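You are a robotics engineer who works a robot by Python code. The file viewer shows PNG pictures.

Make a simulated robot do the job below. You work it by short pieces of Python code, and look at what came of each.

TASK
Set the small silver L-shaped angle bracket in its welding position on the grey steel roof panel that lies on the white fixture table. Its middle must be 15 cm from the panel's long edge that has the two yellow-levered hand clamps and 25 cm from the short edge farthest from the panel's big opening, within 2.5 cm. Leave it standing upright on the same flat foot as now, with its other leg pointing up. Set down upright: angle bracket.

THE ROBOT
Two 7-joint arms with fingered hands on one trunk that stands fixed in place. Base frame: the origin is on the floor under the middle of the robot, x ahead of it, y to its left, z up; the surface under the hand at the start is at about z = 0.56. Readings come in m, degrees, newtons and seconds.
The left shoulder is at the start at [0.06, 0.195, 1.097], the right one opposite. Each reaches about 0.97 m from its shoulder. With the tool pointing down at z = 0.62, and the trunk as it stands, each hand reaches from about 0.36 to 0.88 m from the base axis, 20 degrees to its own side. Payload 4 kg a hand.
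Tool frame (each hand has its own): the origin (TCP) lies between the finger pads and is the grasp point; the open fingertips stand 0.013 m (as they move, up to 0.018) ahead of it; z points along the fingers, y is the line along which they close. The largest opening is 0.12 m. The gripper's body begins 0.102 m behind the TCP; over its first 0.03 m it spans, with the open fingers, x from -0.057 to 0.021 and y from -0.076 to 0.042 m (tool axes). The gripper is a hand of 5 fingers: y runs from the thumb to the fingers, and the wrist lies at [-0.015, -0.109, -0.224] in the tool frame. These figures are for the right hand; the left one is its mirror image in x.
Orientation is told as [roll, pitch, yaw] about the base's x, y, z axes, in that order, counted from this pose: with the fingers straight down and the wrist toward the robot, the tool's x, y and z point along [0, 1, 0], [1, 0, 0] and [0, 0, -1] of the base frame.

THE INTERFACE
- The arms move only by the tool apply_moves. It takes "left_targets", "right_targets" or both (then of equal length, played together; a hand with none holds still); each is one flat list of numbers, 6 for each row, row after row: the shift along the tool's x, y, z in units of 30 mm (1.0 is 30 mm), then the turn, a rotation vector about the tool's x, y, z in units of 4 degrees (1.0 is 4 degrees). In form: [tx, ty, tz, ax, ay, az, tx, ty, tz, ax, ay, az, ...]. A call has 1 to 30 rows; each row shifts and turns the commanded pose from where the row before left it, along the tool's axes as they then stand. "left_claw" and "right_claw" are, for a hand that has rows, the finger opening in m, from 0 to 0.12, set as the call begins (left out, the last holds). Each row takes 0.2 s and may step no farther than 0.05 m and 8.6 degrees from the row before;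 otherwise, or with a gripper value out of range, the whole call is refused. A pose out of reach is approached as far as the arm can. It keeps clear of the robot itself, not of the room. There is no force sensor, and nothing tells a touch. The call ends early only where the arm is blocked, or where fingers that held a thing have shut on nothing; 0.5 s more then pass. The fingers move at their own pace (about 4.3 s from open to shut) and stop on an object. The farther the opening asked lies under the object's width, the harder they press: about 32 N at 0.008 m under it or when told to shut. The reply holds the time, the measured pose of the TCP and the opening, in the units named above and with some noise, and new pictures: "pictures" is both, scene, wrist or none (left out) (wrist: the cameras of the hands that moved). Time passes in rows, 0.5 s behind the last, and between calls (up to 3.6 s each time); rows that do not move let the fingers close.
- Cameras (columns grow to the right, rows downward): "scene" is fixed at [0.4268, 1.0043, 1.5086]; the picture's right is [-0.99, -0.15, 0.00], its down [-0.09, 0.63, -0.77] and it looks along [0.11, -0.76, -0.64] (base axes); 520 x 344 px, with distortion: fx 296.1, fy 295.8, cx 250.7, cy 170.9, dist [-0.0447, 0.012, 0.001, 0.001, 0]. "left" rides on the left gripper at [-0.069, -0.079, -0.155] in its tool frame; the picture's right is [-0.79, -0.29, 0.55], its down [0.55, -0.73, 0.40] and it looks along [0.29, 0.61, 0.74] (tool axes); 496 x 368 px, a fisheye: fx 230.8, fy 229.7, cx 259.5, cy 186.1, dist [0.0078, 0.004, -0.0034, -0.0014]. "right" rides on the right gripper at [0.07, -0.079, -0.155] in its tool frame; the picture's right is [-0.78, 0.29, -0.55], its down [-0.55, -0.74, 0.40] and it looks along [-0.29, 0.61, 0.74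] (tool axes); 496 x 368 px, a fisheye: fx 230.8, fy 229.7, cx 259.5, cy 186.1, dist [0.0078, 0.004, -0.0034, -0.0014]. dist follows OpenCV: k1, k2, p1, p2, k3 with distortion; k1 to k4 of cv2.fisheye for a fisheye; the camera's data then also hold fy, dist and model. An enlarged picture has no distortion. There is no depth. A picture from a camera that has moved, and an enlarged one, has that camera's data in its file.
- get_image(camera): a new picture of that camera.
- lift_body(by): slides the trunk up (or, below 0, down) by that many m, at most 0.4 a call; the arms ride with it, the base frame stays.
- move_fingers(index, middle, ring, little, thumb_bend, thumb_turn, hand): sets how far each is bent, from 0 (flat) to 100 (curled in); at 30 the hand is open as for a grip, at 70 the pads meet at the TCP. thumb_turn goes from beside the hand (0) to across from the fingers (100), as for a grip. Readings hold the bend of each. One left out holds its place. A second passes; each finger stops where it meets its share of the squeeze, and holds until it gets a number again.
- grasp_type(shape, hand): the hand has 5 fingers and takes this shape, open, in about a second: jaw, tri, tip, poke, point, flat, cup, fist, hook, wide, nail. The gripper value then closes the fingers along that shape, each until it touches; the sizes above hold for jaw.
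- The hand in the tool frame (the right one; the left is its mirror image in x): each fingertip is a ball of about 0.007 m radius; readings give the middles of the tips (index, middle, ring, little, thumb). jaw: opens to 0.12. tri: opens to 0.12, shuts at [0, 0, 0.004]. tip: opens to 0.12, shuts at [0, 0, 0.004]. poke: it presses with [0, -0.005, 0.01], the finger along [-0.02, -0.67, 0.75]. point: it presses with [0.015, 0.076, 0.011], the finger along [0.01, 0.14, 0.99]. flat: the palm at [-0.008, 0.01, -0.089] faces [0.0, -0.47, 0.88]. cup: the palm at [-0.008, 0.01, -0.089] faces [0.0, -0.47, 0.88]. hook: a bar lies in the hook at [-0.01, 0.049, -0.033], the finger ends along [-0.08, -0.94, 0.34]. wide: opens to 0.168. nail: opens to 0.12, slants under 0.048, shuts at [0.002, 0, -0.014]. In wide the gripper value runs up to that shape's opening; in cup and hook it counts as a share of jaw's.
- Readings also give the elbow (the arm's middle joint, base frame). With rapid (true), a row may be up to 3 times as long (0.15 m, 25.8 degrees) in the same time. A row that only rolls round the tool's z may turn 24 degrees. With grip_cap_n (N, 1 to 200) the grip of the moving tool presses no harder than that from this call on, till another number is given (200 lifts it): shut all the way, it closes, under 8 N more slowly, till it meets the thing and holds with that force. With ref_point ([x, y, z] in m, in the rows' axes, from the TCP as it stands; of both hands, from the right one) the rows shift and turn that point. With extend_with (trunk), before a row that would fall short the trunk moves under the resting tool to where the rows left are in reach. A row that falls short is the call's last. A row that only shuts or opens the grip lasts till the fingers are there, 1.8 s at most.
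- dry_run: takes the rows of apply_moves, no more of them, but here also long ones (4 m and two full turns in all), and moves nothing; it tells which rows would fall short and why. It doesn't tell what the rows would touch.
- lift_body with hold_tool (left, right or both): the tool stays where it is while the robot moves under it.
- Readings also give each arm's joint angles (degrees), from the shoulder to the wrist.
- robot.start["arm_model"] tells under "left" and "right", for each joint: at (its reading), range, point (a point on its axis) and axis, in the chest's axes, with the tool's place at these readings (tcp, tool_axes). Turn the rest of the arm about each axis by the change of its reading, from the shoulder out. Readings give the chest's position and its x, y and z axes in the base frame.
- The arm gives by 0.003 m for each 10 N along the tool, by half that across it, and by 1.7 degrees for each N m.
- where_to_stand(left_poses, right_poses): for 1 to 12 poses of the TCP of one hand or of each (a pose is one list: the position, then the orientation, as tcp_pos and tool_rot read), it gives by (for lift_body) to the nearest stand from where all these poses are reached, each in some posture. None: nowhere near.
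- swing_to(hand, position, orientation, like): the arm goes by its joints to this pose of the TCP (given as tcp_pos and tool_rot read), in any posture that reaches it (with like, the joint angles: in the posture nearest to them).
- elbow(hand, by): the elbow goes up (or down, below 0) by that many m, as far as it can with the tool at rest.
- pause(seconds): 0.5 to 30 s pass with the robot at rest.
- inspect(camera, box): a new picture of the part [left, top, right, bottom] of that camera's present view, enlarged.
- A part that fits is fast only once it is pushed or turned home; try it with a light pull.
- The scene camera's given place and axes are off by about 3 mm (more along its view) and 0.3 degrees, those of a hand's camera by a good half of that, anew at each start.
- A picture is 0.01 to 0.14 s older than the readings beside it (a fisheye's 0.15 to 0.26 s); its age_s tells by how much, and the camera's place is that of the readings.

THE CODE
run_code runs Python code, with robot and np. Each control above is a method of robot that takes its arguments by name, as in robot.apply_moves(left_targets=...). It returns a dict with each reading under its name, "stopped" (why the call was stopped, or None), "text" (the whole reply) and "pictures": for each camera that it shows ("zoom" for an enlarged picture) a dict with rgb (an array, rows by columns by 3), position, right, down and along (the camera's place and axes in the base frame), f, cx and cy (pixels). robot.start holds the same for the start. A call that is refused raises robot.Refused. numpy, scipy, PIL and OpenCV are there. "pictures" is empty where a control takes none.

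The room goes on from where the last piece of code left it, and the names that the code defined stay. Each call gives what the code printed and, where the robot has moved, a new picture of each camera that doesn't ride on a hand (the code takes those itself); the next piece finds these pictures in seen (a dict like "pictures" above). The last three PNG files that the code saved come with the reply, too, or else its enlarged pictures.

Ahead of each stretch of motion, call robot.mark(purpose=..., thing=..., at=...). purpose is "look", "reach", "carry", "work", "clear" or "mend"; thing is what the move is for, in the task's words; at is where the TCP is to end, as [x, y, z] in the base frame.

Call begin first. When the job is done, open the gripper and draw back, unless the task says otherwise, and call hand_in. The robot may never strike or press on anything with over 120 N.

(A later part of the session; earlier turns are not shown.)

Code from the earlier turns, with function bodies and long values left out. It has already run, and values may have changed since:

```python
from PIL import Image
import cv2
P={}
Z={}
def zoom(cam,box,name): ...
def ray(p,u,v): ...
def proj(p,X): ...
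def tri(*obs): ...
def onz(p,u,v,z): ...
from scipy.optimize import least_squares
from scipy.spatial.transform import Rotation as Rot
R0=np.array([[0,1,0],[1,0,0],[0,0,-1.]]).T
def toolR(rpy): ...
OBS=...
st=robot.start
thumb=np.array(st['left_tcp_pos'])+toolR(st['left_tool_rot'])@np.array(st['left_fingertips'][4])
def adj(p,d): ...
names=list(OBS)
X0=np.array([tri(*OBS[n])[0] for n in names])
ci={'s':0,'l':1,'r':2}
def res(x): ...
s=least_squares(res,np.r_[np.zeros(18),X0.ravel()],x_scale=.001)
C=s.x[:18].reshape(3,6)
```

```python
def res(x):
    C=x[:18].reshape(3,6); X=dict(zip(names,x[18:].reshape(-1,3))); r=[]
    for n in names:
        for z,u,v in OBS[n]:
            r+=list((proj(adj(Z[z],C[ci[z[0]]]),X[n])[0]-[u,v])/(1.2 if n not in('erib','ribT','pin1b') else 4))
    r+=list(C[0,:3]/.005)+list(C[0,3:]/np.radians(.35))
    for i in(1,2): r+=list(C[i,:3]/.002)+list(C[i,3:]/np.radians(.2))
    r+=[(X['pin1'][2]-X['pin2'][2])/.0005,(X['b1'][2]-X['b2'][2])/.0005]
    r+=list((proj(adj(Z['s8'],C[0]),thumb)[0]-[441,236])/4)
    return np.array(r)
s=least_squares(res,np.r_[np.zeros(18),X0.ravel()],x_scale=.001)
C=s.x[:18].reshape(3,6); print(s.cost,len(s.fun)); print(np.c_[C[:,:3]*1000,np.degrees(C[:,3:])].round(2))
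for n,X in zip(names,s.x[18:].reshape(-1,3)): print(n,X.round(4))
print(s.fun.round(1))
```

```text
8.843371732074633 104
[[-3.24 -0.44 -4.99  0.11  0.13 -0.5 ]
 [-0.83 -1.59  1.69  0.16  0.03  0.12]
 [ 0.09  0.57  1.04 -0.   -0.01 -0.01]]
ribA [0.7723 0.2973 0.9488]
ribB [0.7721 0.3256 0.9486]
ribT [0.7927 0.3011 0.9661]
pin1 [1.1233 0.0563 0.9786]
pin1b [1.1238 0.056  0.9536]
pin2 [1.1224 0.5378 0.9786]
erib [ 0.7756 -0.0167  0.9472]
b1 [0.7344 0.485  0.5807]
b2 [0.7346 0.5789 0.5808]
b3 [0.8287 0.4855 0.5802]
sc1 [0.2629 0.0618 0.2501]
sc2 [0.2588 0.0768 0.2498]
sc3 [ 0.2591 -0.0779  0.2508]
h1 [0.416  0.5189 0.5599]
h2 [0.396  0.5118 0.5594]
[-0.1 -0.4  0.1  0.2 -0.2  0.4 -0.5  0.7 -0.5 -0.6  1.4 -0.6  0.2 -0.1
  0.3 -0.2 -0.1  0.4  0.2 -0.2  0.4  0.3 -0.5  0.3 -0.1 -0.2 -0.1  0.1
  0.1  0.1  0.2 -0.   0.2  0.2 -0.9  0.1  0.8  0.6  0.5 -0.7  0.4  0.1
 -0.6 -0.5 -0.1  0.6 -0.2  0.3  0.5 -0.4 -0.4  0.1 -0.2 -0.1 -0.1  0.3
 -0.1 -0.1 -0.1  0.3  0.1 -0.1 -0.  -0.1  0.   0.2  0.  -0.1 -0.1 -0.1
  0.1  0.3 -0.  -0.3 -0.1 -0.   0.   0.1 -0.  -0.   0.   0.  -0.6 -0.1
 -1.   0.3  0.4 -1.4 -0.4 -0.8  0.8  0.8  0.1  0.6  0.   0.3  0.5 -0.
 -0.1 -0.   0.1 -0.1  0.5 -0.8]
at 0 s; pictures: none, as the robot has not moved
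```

```python
A={k:adj(v,C[ci[k[0]]]) for k,v in Z.items()}
def T(*o): return tri(*[(A[z],u,v) for z,u,v in o])
print("foot A",T(("sb",245,109),("lb",277,170)))
print("foot B",T(("sb",317,145),("lb",297,260)))
print("top A",T(("sb",194,150),("lb",124,166)))
print("top B",T(("sb",273,191),("lb",140,255)))
print("heel B",T(("sb",266,253),("lb",166,264)))
print("heel A",T(("sb",189,213),("lb",150,178)))
print("step top at rib +y",T(("s2",168,194),("l2",157,272)))
print("step top at rib -y (right only)",onz(A['r1'],318,293,0.953))
for z in (0.940,0.945,0.95):
    print(z)
    print(' long s',[onz(A[n],u,v,z)[:2] for n,u,v in [('s2',519,31),('s2',355,346),('s3',300,346),('s3',385,187)]])
    print(' long r',[onz(A[n],u,v,z)[:2] for n,u,v in [('r1',0,331),('r1',252,495),('r2',0,264),('r2',195,392)]])
    print(' long l',[onz(A[n],u,v,z)[:2] for n,u,v in [('l2',495,205),('l2',120,495)]])
    print(' short s',[onz(A[n],u,v,z)[:2] for n,u,v in [('s3',0,69),('s3',320,87),('sp',130,51)]])
    print(' short r',[onz(A[n],u,v,z)[:2] for n,u,v in [('r2',408,250),('r2',378,345),('rp',367,262)]])
for z in (0.95,0.953,0.956):
    print(z,'step top',[onz(A[n],u,v,z)[:2] for n,u,v in [('s2',285,0),('s2',75,346),('r1',495,413),('r1',0,75)]])
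# top-down orthophoto
def ortho(p,z,x0,x1,y0,y1,s):
    xs=np.arange(x1,x0,-s); ys=np.arange(y1,y0,-s)
    Y,X=np.meshgrid(ys,xs)
    uv=proj(p,np.c_[X.ravel(),Y.ravel(),np.full(X.size,z)]).astype(np.float32)
    return cv2.remap(p['rgb'],uv[:,0].reshape(X.shape),uv[:,1].reshape(X.shape),cv2.INTER_CUBIC)
o1=ortho(A['sp'],0.95,0.55,1.6,-0.25,0.6,0.0015); o2=ortho(A['rp'],0.95,0.55,1.6,-0.25,0.6,0.0015)
Image.fromarray(np.hstack([o1,o2])).save('o.png')
```

```text
foot A (array([0.419 , 0.4929, 0.5571]), [0.0006, 0.0006])
foot B (array([0.3818, 0.5077, 0.5591]), [0.0003, 0.0003])
top A (array([0.4399, 0.5485, 0.6171]), [0.0003, 0.0003])
top B (array([0.4029, 0.5628, 0.6179]), [0.0002, 0.0002])
heel B (array([0.4028, 0.5627, 0.5576]), [0.0001, 0.0001])
heel A (array([0.4407, 0.5481, 0.5558]), [0.0001, 0.0001])
step top at rib +y (array([0.7922, 0.3252, 0.9535]), [0.0002, 0.0002])
step top at rib -y (right only) [0.793  0.2975 0.953 ]
0.94
 long s [array([0.7364, 0.2287]), array([0.7362, 0.3588]), array([0.7365, 0.0597]), array([ 0.7359, -0.0533])]
 long r [array([0.7372, 0.337 ]), array([0.7372, 0.2745]), array([0.738 , 0.0021]), array([ 0.7377, -0.0645])]
 long l [array([0.7419, 0.2552]), array([0.7415, 0.37  ])]
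 short s [array([ 0.9026, -0.1247]), array([ 0.7793, -0.1274]), array([ 1.487 , -0.1193])]
 short r [array([ 0.8268, -0.1148]), array([ 0.7884, -0.115 ]), array([ 1.411 , -0.1215])]
0.945
 long s [array([0.7336, 0.2355]), array([0.7334, 0.3645]), array([0.7337, 0.0681]), array([ 0.7331, -0.0439])]
 long r [array([0.734 , 0.3342]), array([0.7339, 0.2724]), array([0.7347, 0.0033]), array([ 0.7344, -0.0626])]
 long l [array([0.7363, 0.2579]), array([0.7358, 0.3711])]
 short s [array([ 0.8983, -0.1147]), array([ 0.7761, -0.1173]), array([ 1.4775, -0.1094])]
 short r [array([ 0.8225, -0.1122]), array([ 0.7845, -0.1124]), array([ 1.3997, -0.1188])]
0.95
 long s [array([0.7308, 0.2424]), array([0.7306, 0.3703]), array([0.731 , 0.0765]), array([ 0.7304, -0.0345])]
 long r [array([0.7307, 0.3313]), array([0.7307, 0.2703]), array([0.7315, 0.0045]), array([ 0.7312, -0.0606])]
 long l [array([0.7306, 0.2605]), array([0.7301, 0.3723])]
 short s [array([ 0.8941, -0.1047]), array([ 0.773 , -0.1073]), array([ 1.4681, -0.0994])]
 short r [array([ 0.8182, -0.1096]), array([ 0.7806, -0.1098]), array([ 1.3884, -0.1162])]
0.95 step top [array([0.7948, 0.2375]), array([0.7943, 0.3794]), array([0.7963, 0.2492]), array([0.7948, 0.3812])]
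0.953 step top [array([0.7928, 0.2417]), array([0.7923, 0.3828]), array([0.7938, 0.2481]), array([0.7923, 0.3791])]
0.956 step top [array([0.7908, 0.2458]), array([0.7903, 0.3862]), array([0.7914, 0.247 ]), array([0.7899, 0.3771])]
at 0 s; pictures: o.png
```

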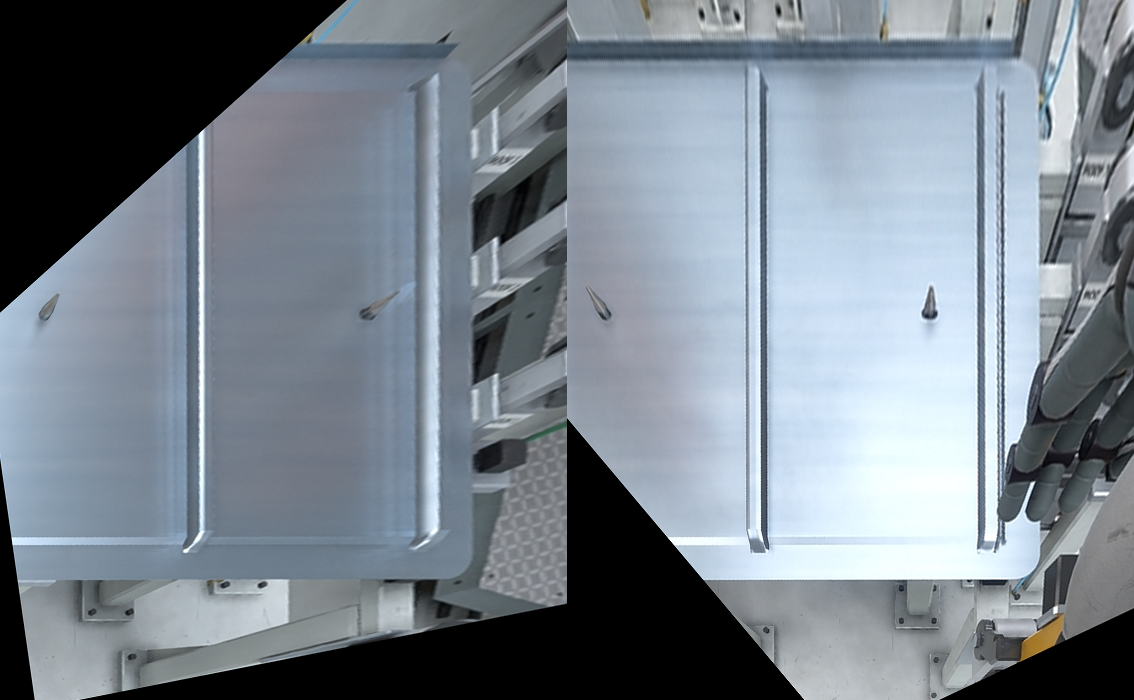

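```python
cmd={'p':np.array(st['left_tcp_pos']),'R':toolR([0,0,0])}
def rows_for(poses,p=None,R=None):
    p=cmd['p'] if p is None else p; R=cmd['R'] if R is None else R; out=[]
    for q,Q in poses:
        out+=list(R.T@(np.array(q)-p)/0.03)+list(np.degrees(Rot.from_matrix(R.T@Q).as_rotvec())/4)
        p,R=np.array(q),Q
    return [float(x) for x in out]
for yaw in (0,-20,20):
    poses=[([0.421,0.555,0.68],toolR([0,0,69])),([0.421,0.555,0.60],toolR([0,0,69])),([0.46,0.53,0.95],toolR([0,0,55])),([0.62,0.42,1.07],toolR([0,0,30])),([0.881+.023*np.cos(np.radians(yaw)),0.14+.023*np.sin(np.radians(yaw)),1.05],toolR([0,0,yaw])),([0.904,0.14,0.993],toolR([0,0,yaw]))]
    print(yaw,robot.dry_run(left_targets=rows_for(poses))['text'])
```

```text
0 left hand would fall short: row 5, 6 (row 5: joint 1 at its end (1 is at the shoulder); short by 0.27 m and 21.0 degrees; no clear posture reaches the last pose from here; it does with the tool turned by [0.0, -30.0, 0.0] degrees about the base axes; with extend_with the robot looks for a place from which the rows are in reach)
left fingertips at the last pose, as now bent (base frame): [[0.97, 0.134, 0.99], [0.97, 0.151, 0.99], [0.971, 0.168, 0.995], [0.972, 0.183, 1.013], [0.836, 0.14, 0.993]]
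-20 left hand would fall short: row 5, 6 (row 5: joint 1 at its end (1 is at the shoulder); short by 0.263 m and 33.0 degrees; no clear posture reaches the last pose from here; it does with the tool turned by [13.0, -27.0, 0.0] degrees about the base axes; with extend_with the robot looks for a place from which the rows are in reach)
left fingertips at the last pose, as now bent (base frame): [[0.964, 0.111, 0.99], [0.97, 0.127, 0.99], [0.977, 0.143, 0.995], [0.983, 0.156, 1.013], [0.84, 0.163, 0.993]]
20 left hand would fall short: row 5, 6 (row 5: joint 1 at its end (1 is at the shoulder); short by 0.272 m and 7.0 degrees; no clear posture reaches the last pose from here; it does with the tool turned by [10.0, -28.0, 0.0] degrees about the base axes; with extend_with the robot looks for a place from which the rows are in reach)
left fingertips at the last pose, as now bent (base frame): [[0.968, 0.157, 0.99], [0.963, 0.173, 0.99], [0.958, 0.189, 0.995], [0.954, 0.204, 1.013], [0.84, 0.117, 0.993]]
at 0 s; pictures: scene
```

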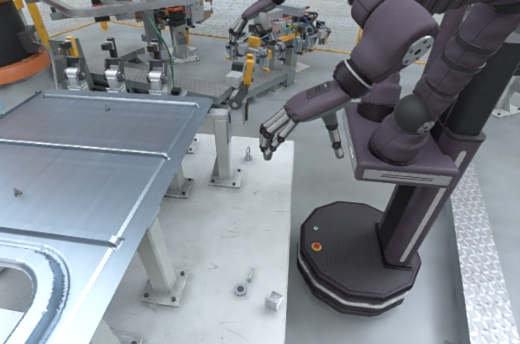

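```python
def G(yaw,phi): return toolR([0,0,yaw])@Rot.from_rotvec([0,-np.radians(phi),0]).as_matrix()
def rpy(R): return Rot.from_matrix(R@R0.T).as_euler('xyz',degrees=True)
print(G(45,35)@np.array([0.015,-0.109,-0.224]))
for phi in (30,35,42):
  for yaw in (30,45,55):
    d=np.array([np.cos(np.radians(yaw)),np.sin(np.radians(yaw))]); t=np.array([0.881,0.14])+0.023*d
    poses=[([0.421,0.555,0.68],G(69,phi)),([0.421,0.555,0.60],G(69,phi)),([0.48,0.52,0.93],G(65,phi)),([0.64,0.40,1.06],G((69+yaw)/2,phi)),([*t,1.05],G(yaw,phi)),([*t,0.993],G(yaw,phi))]
    print(phi,yaw,robot.dry_run(left_targets=rows_for(poses))['text'])
```

```text
[-0.17661293  0.02246365  0.17488641]
30 30 every row is in reach
left fingertips at the last pose, as now bent (base frame): [[0.962, 0.178, 0.993], [0.955, 0.191, 0.985], [0.947, 0.206, 0.981], [0.937, 0.226, 0.989], [0.843, 0.117, 0.993]]
30 45 every row is in reach
left fingertips at the last pose, as now bent (base frame): [[0.95, 0.198, 0.993], [0.939, 0.208, 0.985], [0.928, 0.221, 0.981], [0.913, 0.238, 0.989], [0.85, 0.108, 0.993]]
30 55 every row is in reach
left fingertips at the last pose, as now bent (base frame): [[0.938, 0.209, 0.993], [0.926, 0.218, 0.985], [0.913, 0.228, 0.981], [0.895, 0.242, 0.989], [0.856, 0.103, 0.993]]
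35 30 every row is in reach
left fingertips at the last pose, as now bent (base frame): [[0.962, 0.178, 0.994], [0.955, 0.19, 0.984], [0.948, 0.205, 0.979], [0.937, 0.225, 0.985], [0.843, 0.117, 0.993]]
35 45 every row is in reach
left fingertips at the last pose, as now bent (base frame): [[0.95, 0.198, 0.994], [0.94, 0.208, 0.984], [0.928, 0.22, 0.979], [0.913, 0.237, 0.985], [0.85, 0.108, 0.993]]
35 55 every row is in reach
left fingertips at the last pose, as now bent (base frame): [[0.938, 0.209, 0.994], [0.927, 0.217, 0.984], [0.914, 0.227, 0.979], [0.896, 0.241, 0.985], [0.856, 0.103, 0.993]]
42 30 every row is in reach
left fingertips at the last pose, as now bent (base frame): [[0.962, 0.178, 0.995], [0.956, 0.189, 0.984], [0.949, 0.203, 0.976], [0.938, 0.224, 0.979], [0.843, 0.117, 0.993]]
42 45 every row is in reach
left fingertips at the last pose, as now bent (base frame): [[0.95, 0.198, 0.995], [0.941, 0.207, 0.984], [0.93, 0.219, 0.976], [0.914, 0.236, 0.979], [0.85, 0.108, 0.993]]
42 55 every row is in reach
left fingertips at the last pose, as now bent (base frame): [[0.938, 0.209, 0.995], [0.928, 0.216, 0.984], [0.916, 0.226, 0.976], [0.897, 0.24, 0.979], [0.856, 0.103, 0.993]]
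at 0 s; pictures: scene
```

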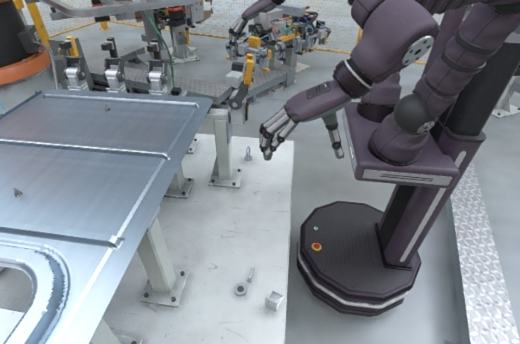

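```python
from scipy.spatial.transform import Slerp
for phi,yaw in((30,40),(35,40)):
  for ex in (0.015,0.03,0.045):
    d=np.array([np.cos(np.radians(yaw)),np.sin(np.radians(yaw))]); t=np.array([0.881+ex,0.14-ex])+0.023*d
    poses=[([0.421,0.555,0.68],G(69,phi)),([0.421,0.555,0.60],G(69,phi)),([0.48,0.52,0.93],G(65,phi)),([0.64,0.40,1.06],G((69+yaw)/2,phi)),([*t,1.07],G(yaw,phi)),([*t,0.993],G(yaw,phi))]
    print(phi,ex,robot.dry_run(left_targets=rows_for(poses))['text'].split('\n')[0])
def ease(n,a=0.25):
    t=(np.arange(n)+.5)/n; v=np.minimum(1,np.minimum(t,1-t)/a); s=np.cumsum(v); return s/s[-1]
def line(p1,R1,n,a=0.25):
    sl=Slerp([0,1],Rot.from_matrix([cmd['R'],R1]))
    return [(cmd['p']+(np.array(p1)-cmd['p'])*s,sl(min(s,1)).as_matrix()) for s in ease(n,a)]
def go(poses,**kw):
    r=robot.apply_moves(left_targets=rows_for(poses),**kw)
    cmd['p'],cmd['R']=np.array(poses[-1][0]),poses[-1][1]
    print(r['text']); print('stopped',r['stopped'],'cmd',cmd['p'].round(4),rpy(cmd['R']).round(1))
    return r
PHI=33
pre=line([0.421,0.555,0.665],G(69,PHI),16)
rw=np.array(rows_for(pre)).reshape(-1,6); print(np.linalg.norm(rw[:,:3],axis=1).max()*.03,np.linalg.norm(rw[:,3:],axis=1).max()*4)
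print(robot.dry_run(left_targets=rows_for(pre))['text'])
```

```text
30 0.015 every row is in reach
30 0.03 left hand would fall short: row 5, 6 (row 5: the arm is stretched; short by 0.02 m and 1.0 degrees; another posture of the arm reaches the last pose; with extend_with the robot looks for a place from which the rows are in reach)
30 0.045 left hand would fall short: row 5, 6 (row 5: the arm is stretched; short by 0.041 m and 1.0 degrees; the last pose is in reach with the trunk moved by 0.05 m; with extend_with the robot looks for a place from which the rows are in reach)
35 0.015 every row is in reach
35 0.03 every row is in reach
35 0.045 left hand would fall short: row 5, 6 (row 5: joint 4 at its end (1 is at the shoulder); short by 0.023 m and 1.0 degrees; another posture of the arm reaches the last pose; with extend_with the robot looks for a place from which the rows are in reach)
0.042031676216343745 6.2994789551013515
every row is in reach
left fingertips at the last pose, as now bent (base frame): [[0.452, 0.614, 0.666], [0.438, 0.62, 0.657], [0.423, 0.627, 0.652], [0.402, 0.636, 0.659], [0.397, 0.492, 0.665]]
at 0 s; pictures: scene
```

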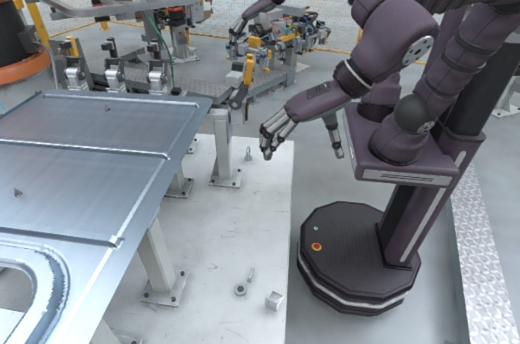

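```python
PHI=35
robot.mark(purpose="reach",thing="angle bracket",at=[0.421,0.555,0.602])
r=robot.grasp_type(shape="tri",hand="left"); print(r['left_fingertips'],r['left_bend'])
r=go(line([0.421,0.555,0.66],G(69,PHI),16),left_claw=0.04,pictures="wrist")
def save(p,n,k=2): Image.fromarray(p['rgb']).resize((p['rgb'].shape[1]*k,p['rgb'].shape[0]*k),Image.LANCZOS).save(n+'.png')
save(r['pictures']['left'],'w1')
print(proj(r['pictures']['left'],[[0.4214,0.5557,0.618],[0.40,0.50,0.558]]))
```

```text
[[-0.0089, 0.0668, 0.0045], [0.0097, 0.0676, 0.0043], [0.0243, -0.0106, -0.0594], [0.0381, -0.0114, -0.0669], [0.0002, -0.0677, 0.0007]] [30.0, 30.0, 92.0, 92.0, 30.0, 97.0]
t: 5.3
left_tcp_pos: [0.4202, 0.556, 0.6615]
left_tool_rot: [-34.9, 0.3, 68.9]
left_width: 0.0379
left_shape: tri
left_bend: [57.0, 56.0, 95.0, 96.0, 58.0, 100.0]
left_fingertips: [[-0.0089, 0.0271, 0.0049], [0.0092, 0.0269, 0.0052], [0.0239, -0.0105, -0.0655], [0.0368, -0.0103, -0.0727], [0.0004, -0.0282, 0.0041]]
left_joint angles: [48.7, 51.9, -24.7, 108.8, 143.6, 51.1, -117.5]
left_elbow: [0.2462, 0.4805, 1.1955]
right_tcp_pos: [0.5453, 0.0291, 1.203]
right_tool_rot: [-0.1, 0.2, 0.0]
right_width: 0.1196
right_shape: jaw
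right_bend: [30.0, 30.0, 30.0, 30.0, 30.0, 97.0]
right_fingertips: [[0.0068, 0.0667, 0.0054], [-0.0107, 0.067, 0.0043], [-0.028, 0.068, 0.0007], [-0.0425, 0.069, -0.0179], [-0.0003, -0.0671, 0.0023]]
right_joint angles: [-29.7, 15.6, 17.2, 103.3, -53.0, 58.6, 66.9]
right_elbow: [0.1668, -0.2359, 1.4351]
left joints allow a turn about the tool's z of: [120.0, -350.0]
trunk travel left (down, up): [-0.519, 0.071]
chest position: [0.0023, 0.0009, 1.0976]
chest axes: [[1.0, 0.0, -0.0014], [0.0, 1.0, -0.0014], [0.0014, 0.0014, 1.0]]
stopped None cmd [0.421 0.555 0.66 ] [-35.   0.  69.]
[[267.72114399 256.25877305]
 [282.36696761 320.66609009]]
at 5 s; pictures: scene, w1.png
```

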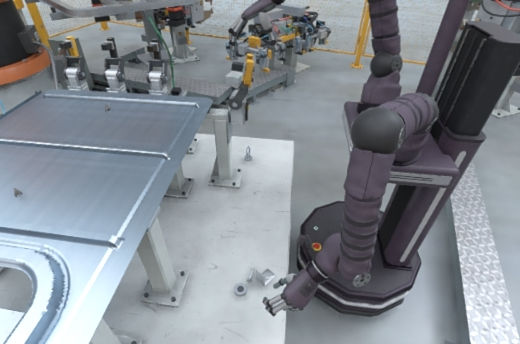

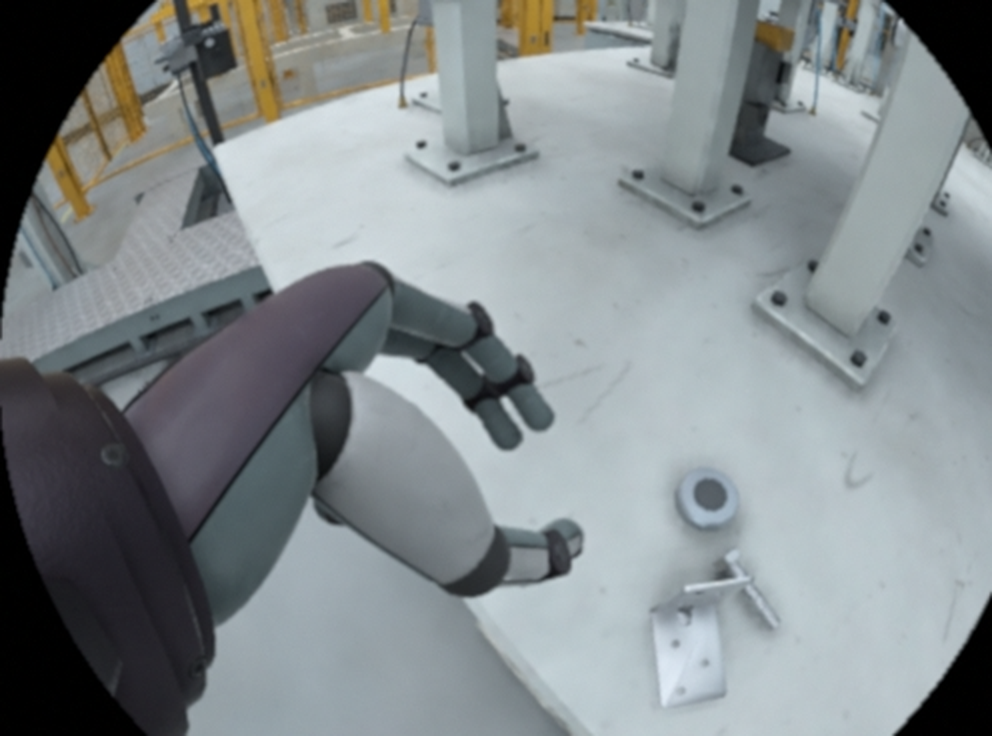

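```python
zoom("scene",[228,255,298,305],"s9")
zoom("left",[315,268,400,360],"l9")
zoom("right",[8,195,60,250],"r9")
```

```text
s9 (347, 520, 3) {'position': array([0.4268, 1.0043, 1.5086]), 'right': array([-0.9889, -0.1488,  0.    ]), 'down': array([-0.0948,  0.6302, -0.7706]), 'along': array([ 0.1147, -0.762 , -0.6373]), 'f': 2015.9, 'cx': 176.0, 'cy': -574.9, 'age_s': 0.106}
l9 (496, 496, 3) {'position': array([0.3626, 0.4928, 0.8291]), 'right': array([ 0.7883, -0.6153, -0.0016]), 'down': array([-0.4749, -0.6067, -0.6375]), 'along': array([ 0.3913,  0.5034, -0.7704]), 'f': 665.8, 'cx': -138.5, 'cy': -253.0, 'age_s': 0.235}
r9 (496, 496, 3) {'position': array([0.4657, 0.0995, 1.3569]), 'right': array([ 0.2922, -0.7849,  0.5463]), 'down': array([-0.7361, -0.5493, -0.3955]), 'along': array([ 0.6105, -0.2867, -0.7384]), 'f': 596.5, 'cx': 1188.0, 'cy': 80.6, 'age_s': 0.226}
at 5 s; pictures: s9.png, l9.png, r9.png
```

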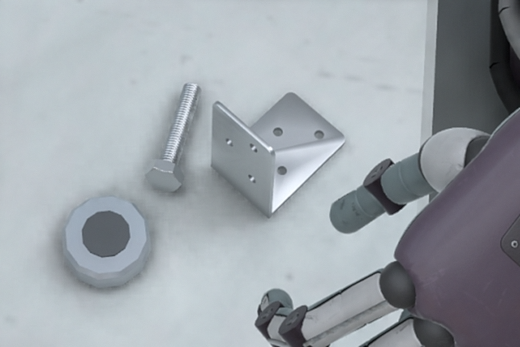

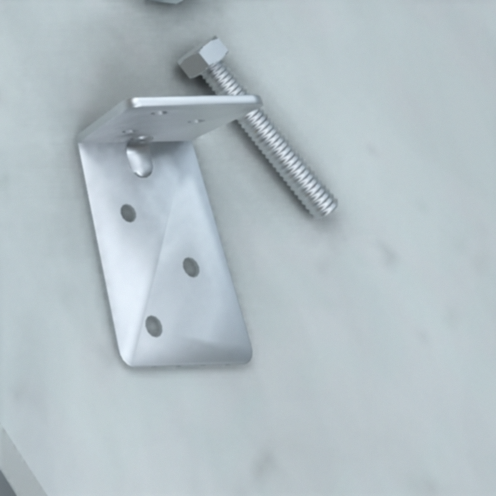

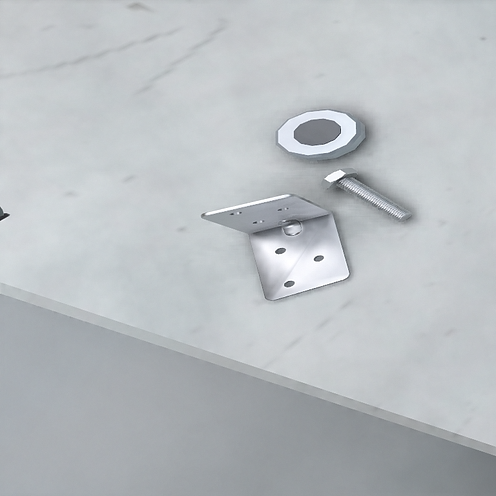

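```python
def camR(p): return np.array([p['right'],p['down'],p['along']]).T
def cal(k):
    p=Z[k]; i=ci[k[0]]
    if i==0: return adj(p,C[0])
    M=camR(p)@camR(P['left' if i==1 else 'right']).T
    return adj(p,np.r_[M@C[i,:3],M@C[i,3:]])
def T(*o): return tri(*[(cal(z),u,v) for z,u,v in o])
print('h1',T(("s9",278,131.5),("l9",191,267),("r9",319,258)))
print('h2',T(("s9",319,134.5),("l9",153.5,326),("r9",289,283.5)))
print('h3',T(("s9",282,170.5),("l9",128,213),("r9",280,250.5)))
print('topA',T(("s9",215,101),("l9",262,99),("r9",293,194)))
print('topB',T(("s9",274,150),("l9",129,101),("r9",201,215)))
print('heelB',T(("s9",270,218),("l9",77,139)))
print('footA',T(("s9",291,90),("l9",254,363),("r9",352,276)))
print('footB',T(("s9",347,139),("l9",123,366),("r9",267,302)))
print('ring before/after',onz(cal('sb'),24,95,0.575),onz(cal('s9'),105,234,0.575))
print('bolt head before/after',onz(cal('sb'),82,38,0.567),onz(cal('s9'),163,177,0.567))
```

```text
h1 (array([0.4494, 0.4345, 0.56  ]), [0.001, 0.0013, 0.0005])
h2 (array([0.4281, 0.4331, 0.56  ]), [0.001, 0.0014, 0.0006])
h3 (array([0.4451, 0.4559, 0.5599]), [0.0009, 0.0013, 0.0006])
topA (array([0.4804, 0.4567, 0.6167]), [0.0009, 0.001, 0.0004])
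topB (array([0.4491, 0.4797, 0.6176]), [0.0008, 0.0007, 0.0003])
heelB (array([0.4492, 0.4797, 0.5548]), [0.0011, 0.0011])
footA (array([0.4454, 0.4092, 0.5591]), [0.001, 0.0013, 0.0011])
footB (array([0.4135, 0.4329, 0.5589]), [0.001, 0.0014, 0.0005])
ring before/after [0.5262 0.5109 0.575 ] [0.5263 0.511  0.575 ]
bolt head before/after [0.5032 0.4725 0.567 ] [0.5035 0.4729 0.567 ]
at 5 s; pictures: none, as the robot has not moved
```

```python
def curve(ctrl,R1,n,a=0.25,rot_end=1.0,rot_start=0.0):
    from scipy.special import comb
    Pn=np.array([cmd['p']]+[np.array(c) for c in ctrl]); m=len(Pn)-1
    t=np.linspace(0,1,600)[:,None]
    B=sum(comb(m,i)*t**i*(1-t)**(m-i)*Pn[i] for i in range(m+1))
    L=np.r_[0,np.cumsum(np.linalg.norm(np.diff(B,axis=0),axis=1))]; L/=L[-1]
    sl=Slerp([0,1],Rot.from_matrix([cmd['R'],R1]))
    return [(np.array([np.interp(s,L,B[:,k]) for k in range(3)]),sl(float(np.clip((s-rot_start)/(rot_end-rot_start),0,1))).as_matrix()) for s in ease(n,a)]
YG=53.3
side=np.array([-np.sin(np.radians(YG)),np.cos(np.radians(YG)),0])
g=np.array([0.4650,0.4678,0.599])+0.0026*side
path=curve([[g[0],g[1],0.662],[g[0],g[1],0.662],[g[0],g[1],0.645],g],G(YG,PHI),10,rot_end=0.65)
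for q,Q in path: print(q.round(3),rpy(Q).round(0))
print(robot.dry_run(left_targets=rows_for(path))['text'])
robot.mark(purpose="reach",thing="angle bracket",at=[float(v) for v in g])
r=go(path,pictures="wrist")
save(r['pictures']['left'],'w2')
zoom("left",[215,180,335,310],"l10")
zoom("scene",[235,255,295,295],"s10")
```

```text
[0.423 0.552 0.66 ] [-35.   0.  68.]
[0.428 0.541 0.66 ] [-35.   0.  66.]
[0.436 0.524 0.661] [-35.   0.  63.]
[0.445 0.506 0.661] [-35.   0.  60.]
[0.453 0.489 0.66 ] [-35.   0.  57.]
[0.461 0.474 0.652] [-35.   0.  54.]
[0.463 0.47  0.634] [-35.   0.  53.]
[0.463 0.469 0.614] [-35.   0.  53.]
[0.463 0.469 0.603] [-35.   0.  53.]
[0.463 0.469 0.599] [-35.   0.  53.]
every row is in reach
left fingertips at the last pose, as now bent (base frame): [[0.487, 0.485, 0.602], [0.475, 0.494, 0.592], [0.41, 0.495, 0.641], [0.398, 0.503, 0.639], [0.448, 0.445, 0.598]]
t: 7.7
left_tcp_pos: [0.463, 0.4696, 0.6031]
left_tool_rot: [-34.9, 0.3, 53.5]
left_width: 0.0379
left_shape: tri
left_bend: [57.0, 56.0, 95.0, 96.0, 58.0, 100.0]
left_fingertips: [[-0.0089, 0.0271, 0.0049], [0.0092, 0.0269, 0.0052], [0.0239, -0.0105, -0.0655], [0.0368, -0.0103, -0.0727], [0.0004, -0.0282, 0.0041]]
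left_joint angles: [44.8, 63.0, -22.3, 101.7, 139.6, 53.2, -122.4]
left_elbow: [0.2853, 0.4689, 1.1361]
right_tcp_pos: [0.5453, 0.0291, 1.203]
right_tool_rot: [-0.1, 0.1, 0.0]
right_width: 0.1196
right_shape: jaw
right_bend: [30.0, 30.0, 30.0, 30.0, 30.0, 97.0]
right_fingertips: [[0.0068, 0.0667, 0.0054], [-0.0107, 0.067, 0.0043], [-0.028, 0.068, 0.0007], [-0.0425, 0.069, -0.0179], [-0.0003, -0.0671, 0.0023]]
right_joint angles: [-29.8, 15.6, 17.2, 103.2, -53.0, 58.7, 66.8]
right_elbow: [0.1668, -0.2359, 1.4351]
left joints allow a turn about the tool's z of: [120.0, -360.0]
trunk travel left (down, up): [-0.519, 0.071]
chest position: [0.0025, 0.0009, 1.0971]
chest axes: [[1.0, 0.0, -0.0015], [0.0, 1.0, -0.0014], [0.0015, 0.0014, 1.0]]
stopped None cmd [0.4629 0.4694 0.599 ] [-35.    0.   53.3]
l10 (496, 496, 3) {'position': array([0.3909, 0.4258, 0.7688]), 'right': array([ 5.955e-01, -8.033e-01,  4.000e-04]), 'down': array([-0.6192, -0.4594, -0.6368]), 'along': array([ 0.5118,  0.379 , -0.771 ]), 'f': 764.3, 'cx': 186.3, 'cy': 20.7, 'age_s': 0.252}
s10 (347, 520, 3) {'position': array([0.4268, 1.0043, 1.5086]), 'right': array([-0.9889, -0.1488,  0.    ]), 'down': array([-0.0948,  0.6302, -0.7706]), 'along': array([ 0.1147, -0.762 , -0.6373]), 'f': 2525.3, 'cx': 137.4, 'cy': -720.2, 'age_s': 0.123}
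at 8 s; pictures: scene, w2.png, l10.png, s10.png
```

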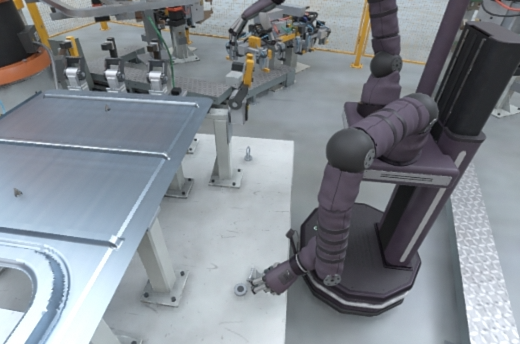

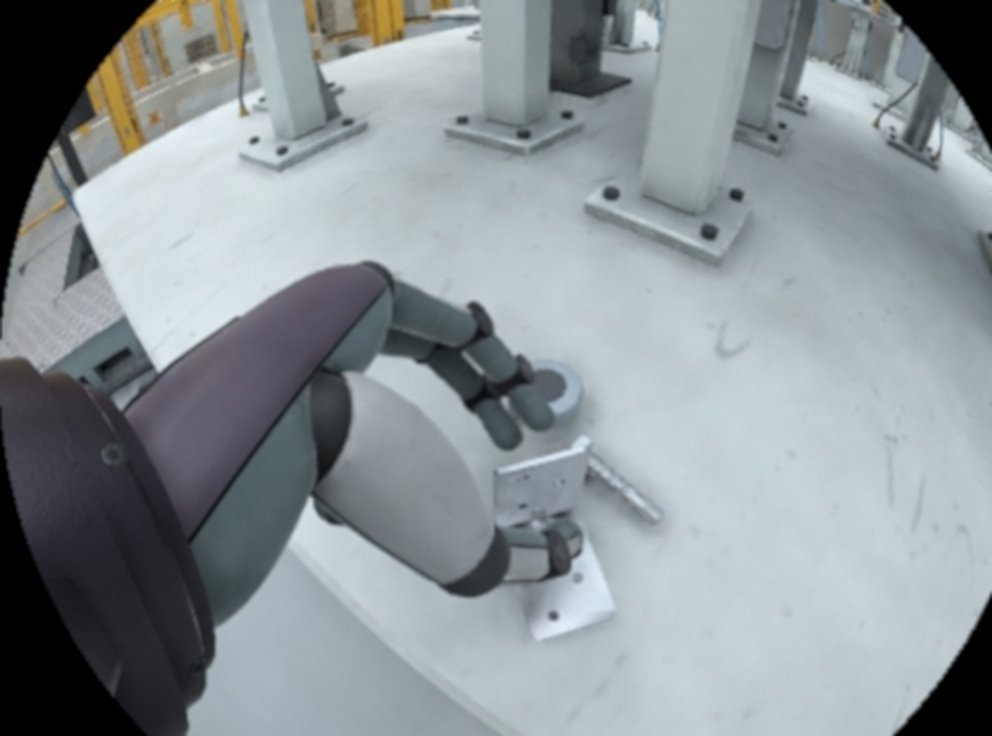

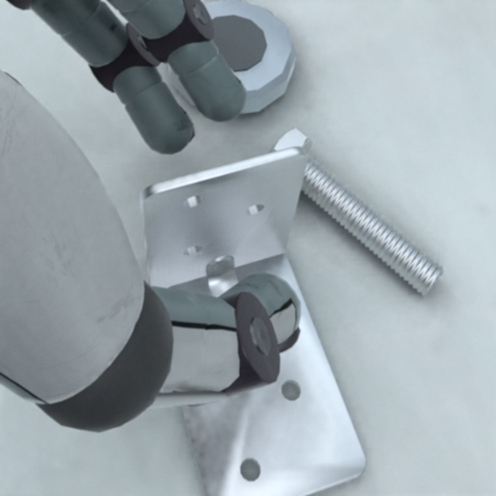

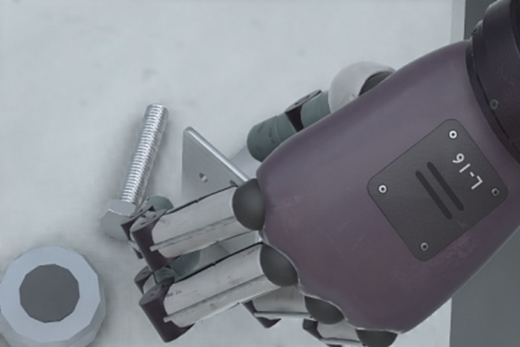

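```python
r=robot.get_image(camera="left"); print({k:r[k] for k in r if k.startswith('left_t')})
def tool_from_cam(p):
    M=camR(p)@camR(P['left']).T
    return p['position']+M@(np.array(st['left_tcp_pos'])-P['left']['position']), M@toolR(st['left_tool_rot'])
tp,tR=tool_from_cam(Z['l10']); print(tp,rpy(tR))
print(proj(cal('l10'),[[0.4804,0.4567,0.6167],[0.4491,0.4797,0.6176],[0.4494,0.4345,0.56],[0.4281,0.4331,0.56]]))
print('topA',T(("s10",187,127),("l10",306,148),("l9",262,99)))
print('topB',T(("s9",274,150),("l10",143,190),("l9",129,101)))
print('h1',T(("l10",291,390),("l9",191,267),("r9",319,258)))
print('h2',T(("l10",250,468.5),("l9",153.5,326),("r9",289,283.5)))
ft=np.array([[-0.0089, 0.0271, 0.0049], [0.0092, 0.0269, 0.0052],[0.0004, -0.0282, 0.0041]])
W=tp+ft@tR.T; print(W.round(4),proj(cal('l10'),W),proj(cal('s10'),W))
```

```text
{}
[0.4633856  0.46812828 0.60246901] [-34.66607379   0.275924    53.45541992]
[[308.62050891 140.58160606]
 [146.49509325 183.56116476]
 [294.1952525  383.13102145]
 [253.01321757 462.5883777 ]]
topA (array([0.48  , 0.4563, 0.6155]), [0.0007, 0.0008, 0.0015])
topB (array([0.4486, 0.4795, 0.617 ]), [0.0003, 0.0009, 0.0012])
h1 (array([0.4486, 0.434 , 0.5614]), [0.0014, 0.0007, 0.001])
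h2 (array([0.4274, 0.4327, 0.5621]), [0.0012, 0.0005, 0.001])
[[0.4876 0.4839 0.6034]
 [0.4757 0.4924 0.5928]
 [0.4482 0.4443 0.599 ]] [[227.52440199  93.68486534]
 [174.69833064 129.49380439]
 [272.49355199 312.38828241]] [[157.08323339 203.20413912]
 [184.58656917 241.97323604]
 [268.39697428 131.41908798]]
at 8 s; pictures: none, as the robot has not moved
```

```python
r=go([(cmd['p'],cmd['R'])],left_claw=0.0,grip_cap_n=20,pictures="wrist")
rg=r
zoom("left",[215,180,345,330],"l11")
zoom("scene",[235,255,295,295],"s11")
zoom("right",[8,195,60,250],"r11")
```

```text
t: 9.6
left_tcp_pos: [0.4628, 0.4697, 0.6029]
left_tool_rot: [-34.9, 0.2, 53.4]
left_width: 0.0
left_shape: tri
left_bend: [70.0, 70.0, 97.0, 98.0, 71.0, 100.0]
left_fingertips: [[-0.0084, 0.0052, 0.0044], [0.0084, 0.0059, 0.0044], [0.0242, -0.0104, -0.0698], [0.037, -0.0102, -0.0767], [-0.0003, -0.0063, 0.0031]]
left_joint angles: [44.8, 63.0, -22.3, 101.7, 139.7, 53.2, -122.4]
left_elbow: [0.2853, 0.4689, 1.1361]
right_tcp_pos: [0.5454, 0.0292, 1.203]
right_tool_rot: [-0.1, 0.2, 0.0]
right_width: 0.1196
right_shape: jaw
right_bend: [30.0, 30.0, 30.0, 30.0, 30.0, 97.0]
right_fingertips: [[0.0068, 0.0667, 0.0054], [-0.0107, 0.067, 0.0043], [-0.028, 0.068, 0.0007], [-0.0425, 0.069, -0.0179], [-0.0003, -0.0671, 0.0023]]
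right_joint angles: [-29.8, 15.6, 17.2, 103.2, -53.0, 58.7, 66.8]
right_elbow: [0.1668, -0.2359, 1.4351]
left joints allow a turn about the tool's z of: [120.0, -360.0]
trunk travel left (down, up): [-0.519, 0.071]
chest position: [0.0025, 0.0009, 1.0971]
chest axes: [[1.0, 0.0, -0.0015], [0.0, 1.0, -0.0014], [0.0015, 0.0014, 1.0]]
stopped None cmd [0.4629 0.4694 0.599 ] [-35.    0.   53.3]
l11 (496, 496, 3) {'position': array([0.3908, 0.4257, 0.7686]), 'right': array([ 5.958e-01, -8.031e-01, -7.000e-04]), 'down': array([-0.6194, -0.459 , -0.6369]), 'along': array([ 0.5112,  0.3799, -0.7709]), 'f': 628.1, 'cx': 177.0, 'cy': 17.4, 'age_s': 0.26}
s11 (347, 520, 3) {'position': array([0.4268, 1.0043, 1.5086]), 'right': array([-0.9889, -0.1488,  0.    ]), 'down': array([-0.0948,  0.6302, -0.7706]), 'along': array([ 0.1147, -0.762 , -0.6373]), 'f': 2525.3, 'cx': 137.4, 'cy': -720.2, 'age_s': 0.131}
r11 (496, 496, 3) {'position': array([0.4661, 0.0991, 1.3575]), 'right': array([ 0.2908, -0.7848,  0.5473]), 'down': array([-0.7373, -0.5483, -0.3945]), 'along': array([ 0.6098, -0.2888, -0.7382]), 'f': 596.5, 'cx': 1188.0, 'cy': 80.6, 'age_s': 0.251}
at 10 s; pictures: scene, l11.png, s11.png, r11.png
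```

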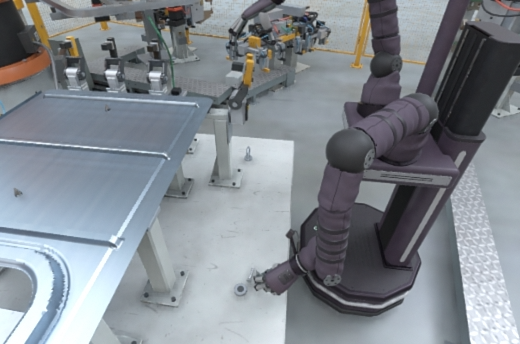

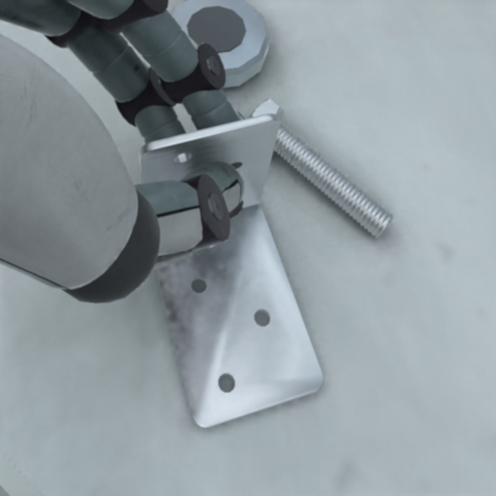

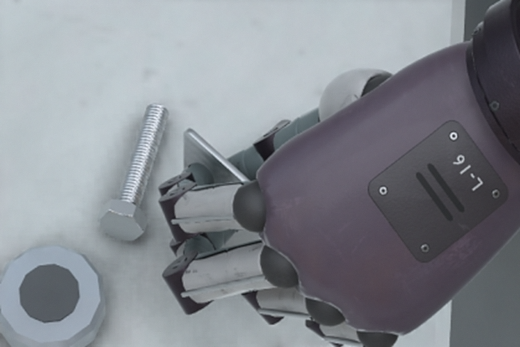

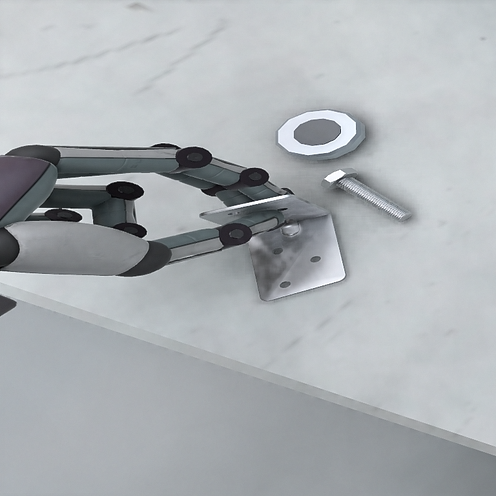

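```python
YP=40.0
robot.mark(purpose="carry",thing="angle bracket",at=[0.897,0.157,0.997])
r=go(line(cmd['p']+[0,0,0.07],cmd['R'],4),pictures="wrist")
zoom("left",[215,180,345,330],"l12")
zoom("right",[0,180,60,240],"r12")
```

```text
t: 11.0
left_tcp_pos: [0.4606, 0.4695, 0.6721]
left_tool_rot: [-34.9, 0.1, 53.4]
left_width: 0.0
left_shape: tri
left_bend: [70.0, 70.0, 100.0, 100.0, 70.0, 100.0]
left_fingertips: [[-0.0084, 0.0052, 0.0044], [0.0092, 0.0051, 0.0052], [0.0242, -0.0066, -0.0782], [0.0382, -0.0078, -0.0837], [0.0003, -0.007, 0.0034]]
left_joint angles: [41.8, 51.7, -23.7, 110.7, 137.1, 50.8, -121.2]
left_elbow: [0.2714, 0.4562, 1.2039]
right_tcp_pos: [0.5454, 0.0293, 1.203]
right_tool_rot: [-0.1, 0.2, 0.0]
right_width: 0.1196
right_shape: jaw
right_bend: [30.0, 30.0, 30.0, 30.0, 30.0, 97.0]
right_fingertips: [[0.0068, 0.0667, 0.0054], [-0.0107, 0.067, 0.0043], [-0.028, 0.068, 0.0007], [-0.0425, 0.069, -0.0179], [-0.0003, -0.0671, 0.0023]]
right_joint angles: [-29.8, 15.6, 17.2, 103.2, -53.0, 58.7, 66.8]
right_elbow: [0.1668, -0.2359, 1.4351]
left joints allow a turn about the tool's z of: [120.0, -360.0]
trunk travel left (down, up): [-0.519, 0.071]
chest position: [0.0025, 0.0009, 1.0971]
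chest axes: [[1.0, 0.0, -0.0015], [0.0, 1.0, -0.0013], [0.0015, 0.0013, 1.0]]
stopped None cmd [0.4629 0.4694 0.669 ] [-35.    0.   53.3]
l12 (496, 496, 3) {'position': array([0.39  , 0.4257, 0.8391]), 'right': array([ 0.5961, -0.8029, -0.0009]), 'down': array([-0.6199, -0.4594, -0.6362]), 'along': array([ 0.5103,  0.3798, -0.7716]), 'f': 628.1, 'cx': 177.0, 'cy': 17.4, 'age_s': 0.254}
r12 (496, 496, 3) {'position': array([0.4661, 0.0993, 1.3575]), 'right': array([ 0.2908, -0.7847,  0.5473]), 'down': array([-0.7374, -0.5483, -0.3944]), 'along': array([ 0.6097, -0.2889, -0.7382]), 'f': 226.2, 'cx': 484.8, 'cy': 10.8, 'age_s': 0.245}
at 11 s; pictures: scene, l12.png, r12.png
```

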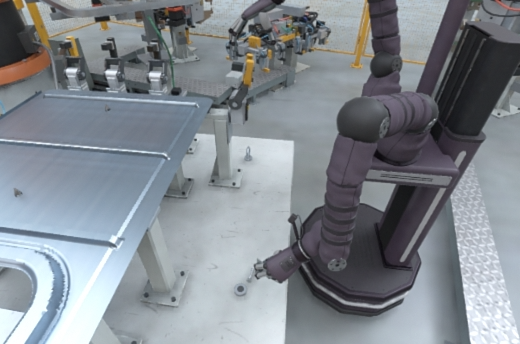

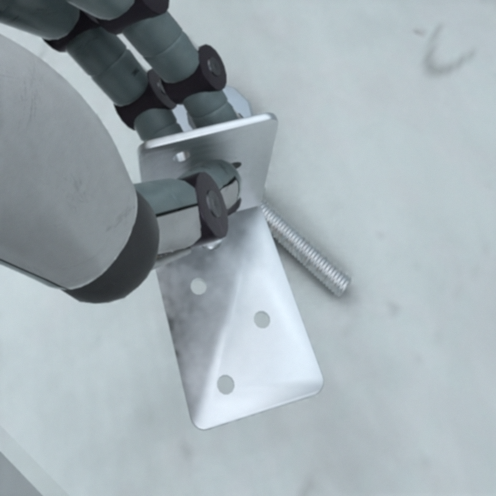

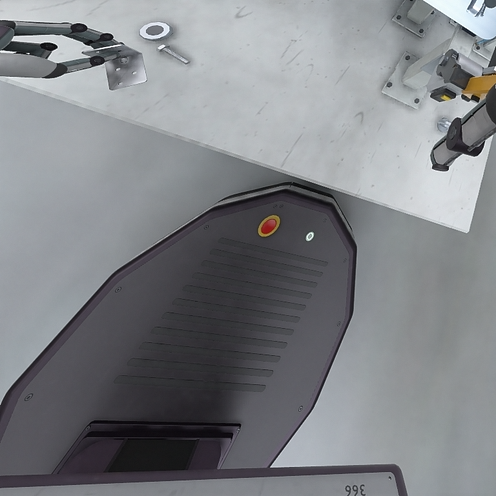

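```python
d=np.array([np.cos(np.radians(YP)),np.sin(np.radians(YP)),0]); sd=np.array([-d[1],d[0],0])
tg=np.array([0.881,0.140,0.9535+0.0405])+0.025*d+0.0026*sd; print(tg)
path=curve([[0.47,0.47,1.02],[0.56,0.46,1.13],[0.86,0.20,1.10],tg+[0,0,0.075],tg+[0,0,0.022]],G(YP,PHI),26,a=0.25,rot_start=0.3,rot_end=0.95)
for q,Q in path: print(q.round(3),rpy(Q).round(0))
rw=np.array(rows_for(path)).reshape(-1,6); print(np.linalg.norm(rw[:,:3],axis=1).max()*.03)
print(robot.dry_run(left_targets=rows_for(path+[(tg,G(YP,PHI))]))['text'])
```

```text
[0.89847986 0.15806141 0.994     ]
[0.463 0.469 0.672] [-35.   0.  53.]
[0.463 0.469 0.682] [-35.   0.  53.]
[0.464 0.469 0.699] [-35.   0.  53.]
[0.465 0.469 0.722] [-35.   0.  53.]
[0.467 0.469 0.751] [-35.   0.  53.]
[0.471 0.468 0.788] [-35.   0.  53.]
[0.477 0.466 0.83 ] [-35.   0.  53.]
[0.487 0.462 0.872] [-35.   0.  53.]
[0.5   0.456 0.912] [-35.   0.  53.]
[0.518 0.447 0.95 ] [-35.   0.  52.]
[0.541 0.434 0.984] [-35.   0.  51.]
[0.568 0.418 1.013] [-35.   0.  50.]
[0.598 0.398 1.036] [-35.   0.  49.]
[0.63  0.376 1.054] [-35.   0.  48.]
[0.663 0.352 1.067] [-35.   0.  47.]
[0.697 0.327 1.075] [-35.   0.  46.]
[0.73  0.301 1.08 ] [-35.   0.  45.]
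[0.764 0.274 1.082] [-35.  -0.  44.]
[0.797 0.247 1.08 ] [-35.   0.  43.]
[0.83  0.219 1.075] [-35.   0.  42.]
[0.857 0.196 1.067] [-35.   0.  41.]
[0.877 0.178 1.056] [-35.   0.  40.]
[0.891 0.165 1.043] [-35.   0.  40.]
[0.897 0.159 1.029] [-35.   0.  40.]
[0.898 0.158 1.019] [-35.   0.  40.]
[0.898 0.158 1.016] [-35.   0.  40.]
0.04290714113083335
every row is in reach
left fingertips at the last pose, as now bent (base frame): [[0.909, 0.153, 0.997], [0.899, 0.165, 0.987], [0.852, 0.203, 1.046], [0.842, 0.214, 1.043], [0.894, 0.152, 0.993]]
at 11 s; pictures: scene
```

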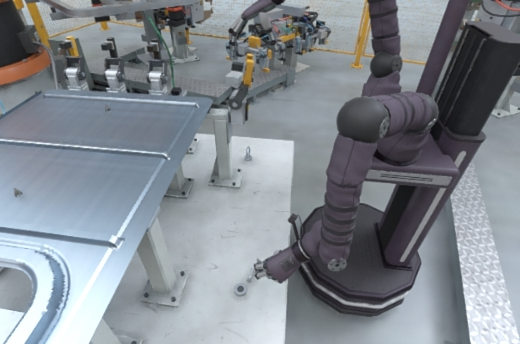

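```python
robot.mark(purpose="carry",thing="angle bracket",at=[float(v) for v in tg])
r=go(path,pictures="wrist")
save(r['pictures']['left'],'w3')
print(proj(P['right'],tg),proj(P['scene'],tg))
zoom("left",[215,180,345,330],"l13")
u,v=proj(P['right'],[0.885,0.145,0.99])[0]; zoom("right",[int(u-28),int(v-28),int(u+28),int(v+28)],"r13")
u,v=proj(adj(P['scene'],C[0]),[0.885,0.145,0.99])[0]; zoom("scene",[int(u-27),int(v-18),int(u+27),int(v+18)],"s13")
```

```text
t: 18.2
left_tcp_pos: [0.8993, 0.1569, 1.0186]
left_tool_rot: [-34.9, -0.1, 40.3]
left_width: 0.0
left_shape: tri
left_bend: [70.0, 70.0, 100.0, 100.0, 70.0, 100.0]
left_fingertips: [[-0.0084, 0.0052, 0.0044], [0.0092, 0.0051, 0.0052], [0.0242, -0.0066, -0.0782], [0.0382, -0.0078, -0.0837], [0.0003, -0.007, 0.0034]]
left_joint angles: [-26.0, 68.4, -50.7, 46.3, 28.9, 28.5, 46.0]
left_elbow: [0.3729, 0.1173, 1.24]
right_tcp_pos: [0.5444, 0.0279, 1.2034]
right_tool_rot: [0.0, 0.2, 0.0]
right_width: 0.1196
right_shape: jaw
right_bend: [30.0, 30.0, 30.0, 30.0, 30.0, 97.0]
right_fingertips: [[0.0068, 0.0667, 0.0054], [-0.0107, 0.067, 0.0043], [-0.028, 0.068, 0.0007], [-0.0425, 0.069, -0.0179], [-0.0003, -0.0671, 0.0023]]
right_joint angles: [-29.9, 15.5, 17.3, 103.2, -52.9, 58.9, 66.9]
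right_elbow: [0.1662, -0.2391, 1.4311]
left joints allow a turn about the tool's z of: [80.0, -30.0]
trunk travel left (down, up): [-0.519, 0.071]
chest position: [0.0021, -0.0, 1.0955]
chest axes: [[1.0, 0.0, -0.0025], [0.0, 1.0, -0.0001], [0.0025, 0.0001, 1.0]]
stopped None cmd [0.8985 0.1581 1.016 ] [-35.   0.  40.]
[[210.03168017  99.54998563]] [[153.24900443 119.04081436]]
l13 (496, 496, 3) {'position': array([0.818 , 0.1304, 1.184 ]), 'right': array([ 0.3976, -0.9176, -0.0013]), 'down': array([-0.7035, -0.3039, -0.6424]), 'along': array([ 0.5891,  0.2563, -0.7663]), 'f': 628.1, 'cx': 177.0, 'cy': 17.4, 'age_s': 0.232}
r13 (496, 496, 3) {'position': array([0.4651, 0.0982, 1.3579]), 'right': array([ 0.2925, -0.785 ,  0.546 ]), 'down': array([-0.7366, -0.5491, -0.3949]), 'along': array([ 0.6098, -0.2867, -0.7389]), 'f': 1666.3, 'cx': 633.6, 'cy': 881.1, 'age_s': 0.223}
s13 (347, 520, 3) {'position': array([0.4268, 1.0043, 1.5086]), 'right': array([-0.9889, -0.1488,  0.    ]), 'down': array([-0.0948,  0.6302, -0.7706]), 'along': array([ 0.1147, -0.762 , -0.6373]), 'f': 2787.9, 'cx': 1178.6, 'cy': 695.7, 'age_s': 0.137}
at 18 s; pictures: scene, l13.png, r13.png, s13.png
```

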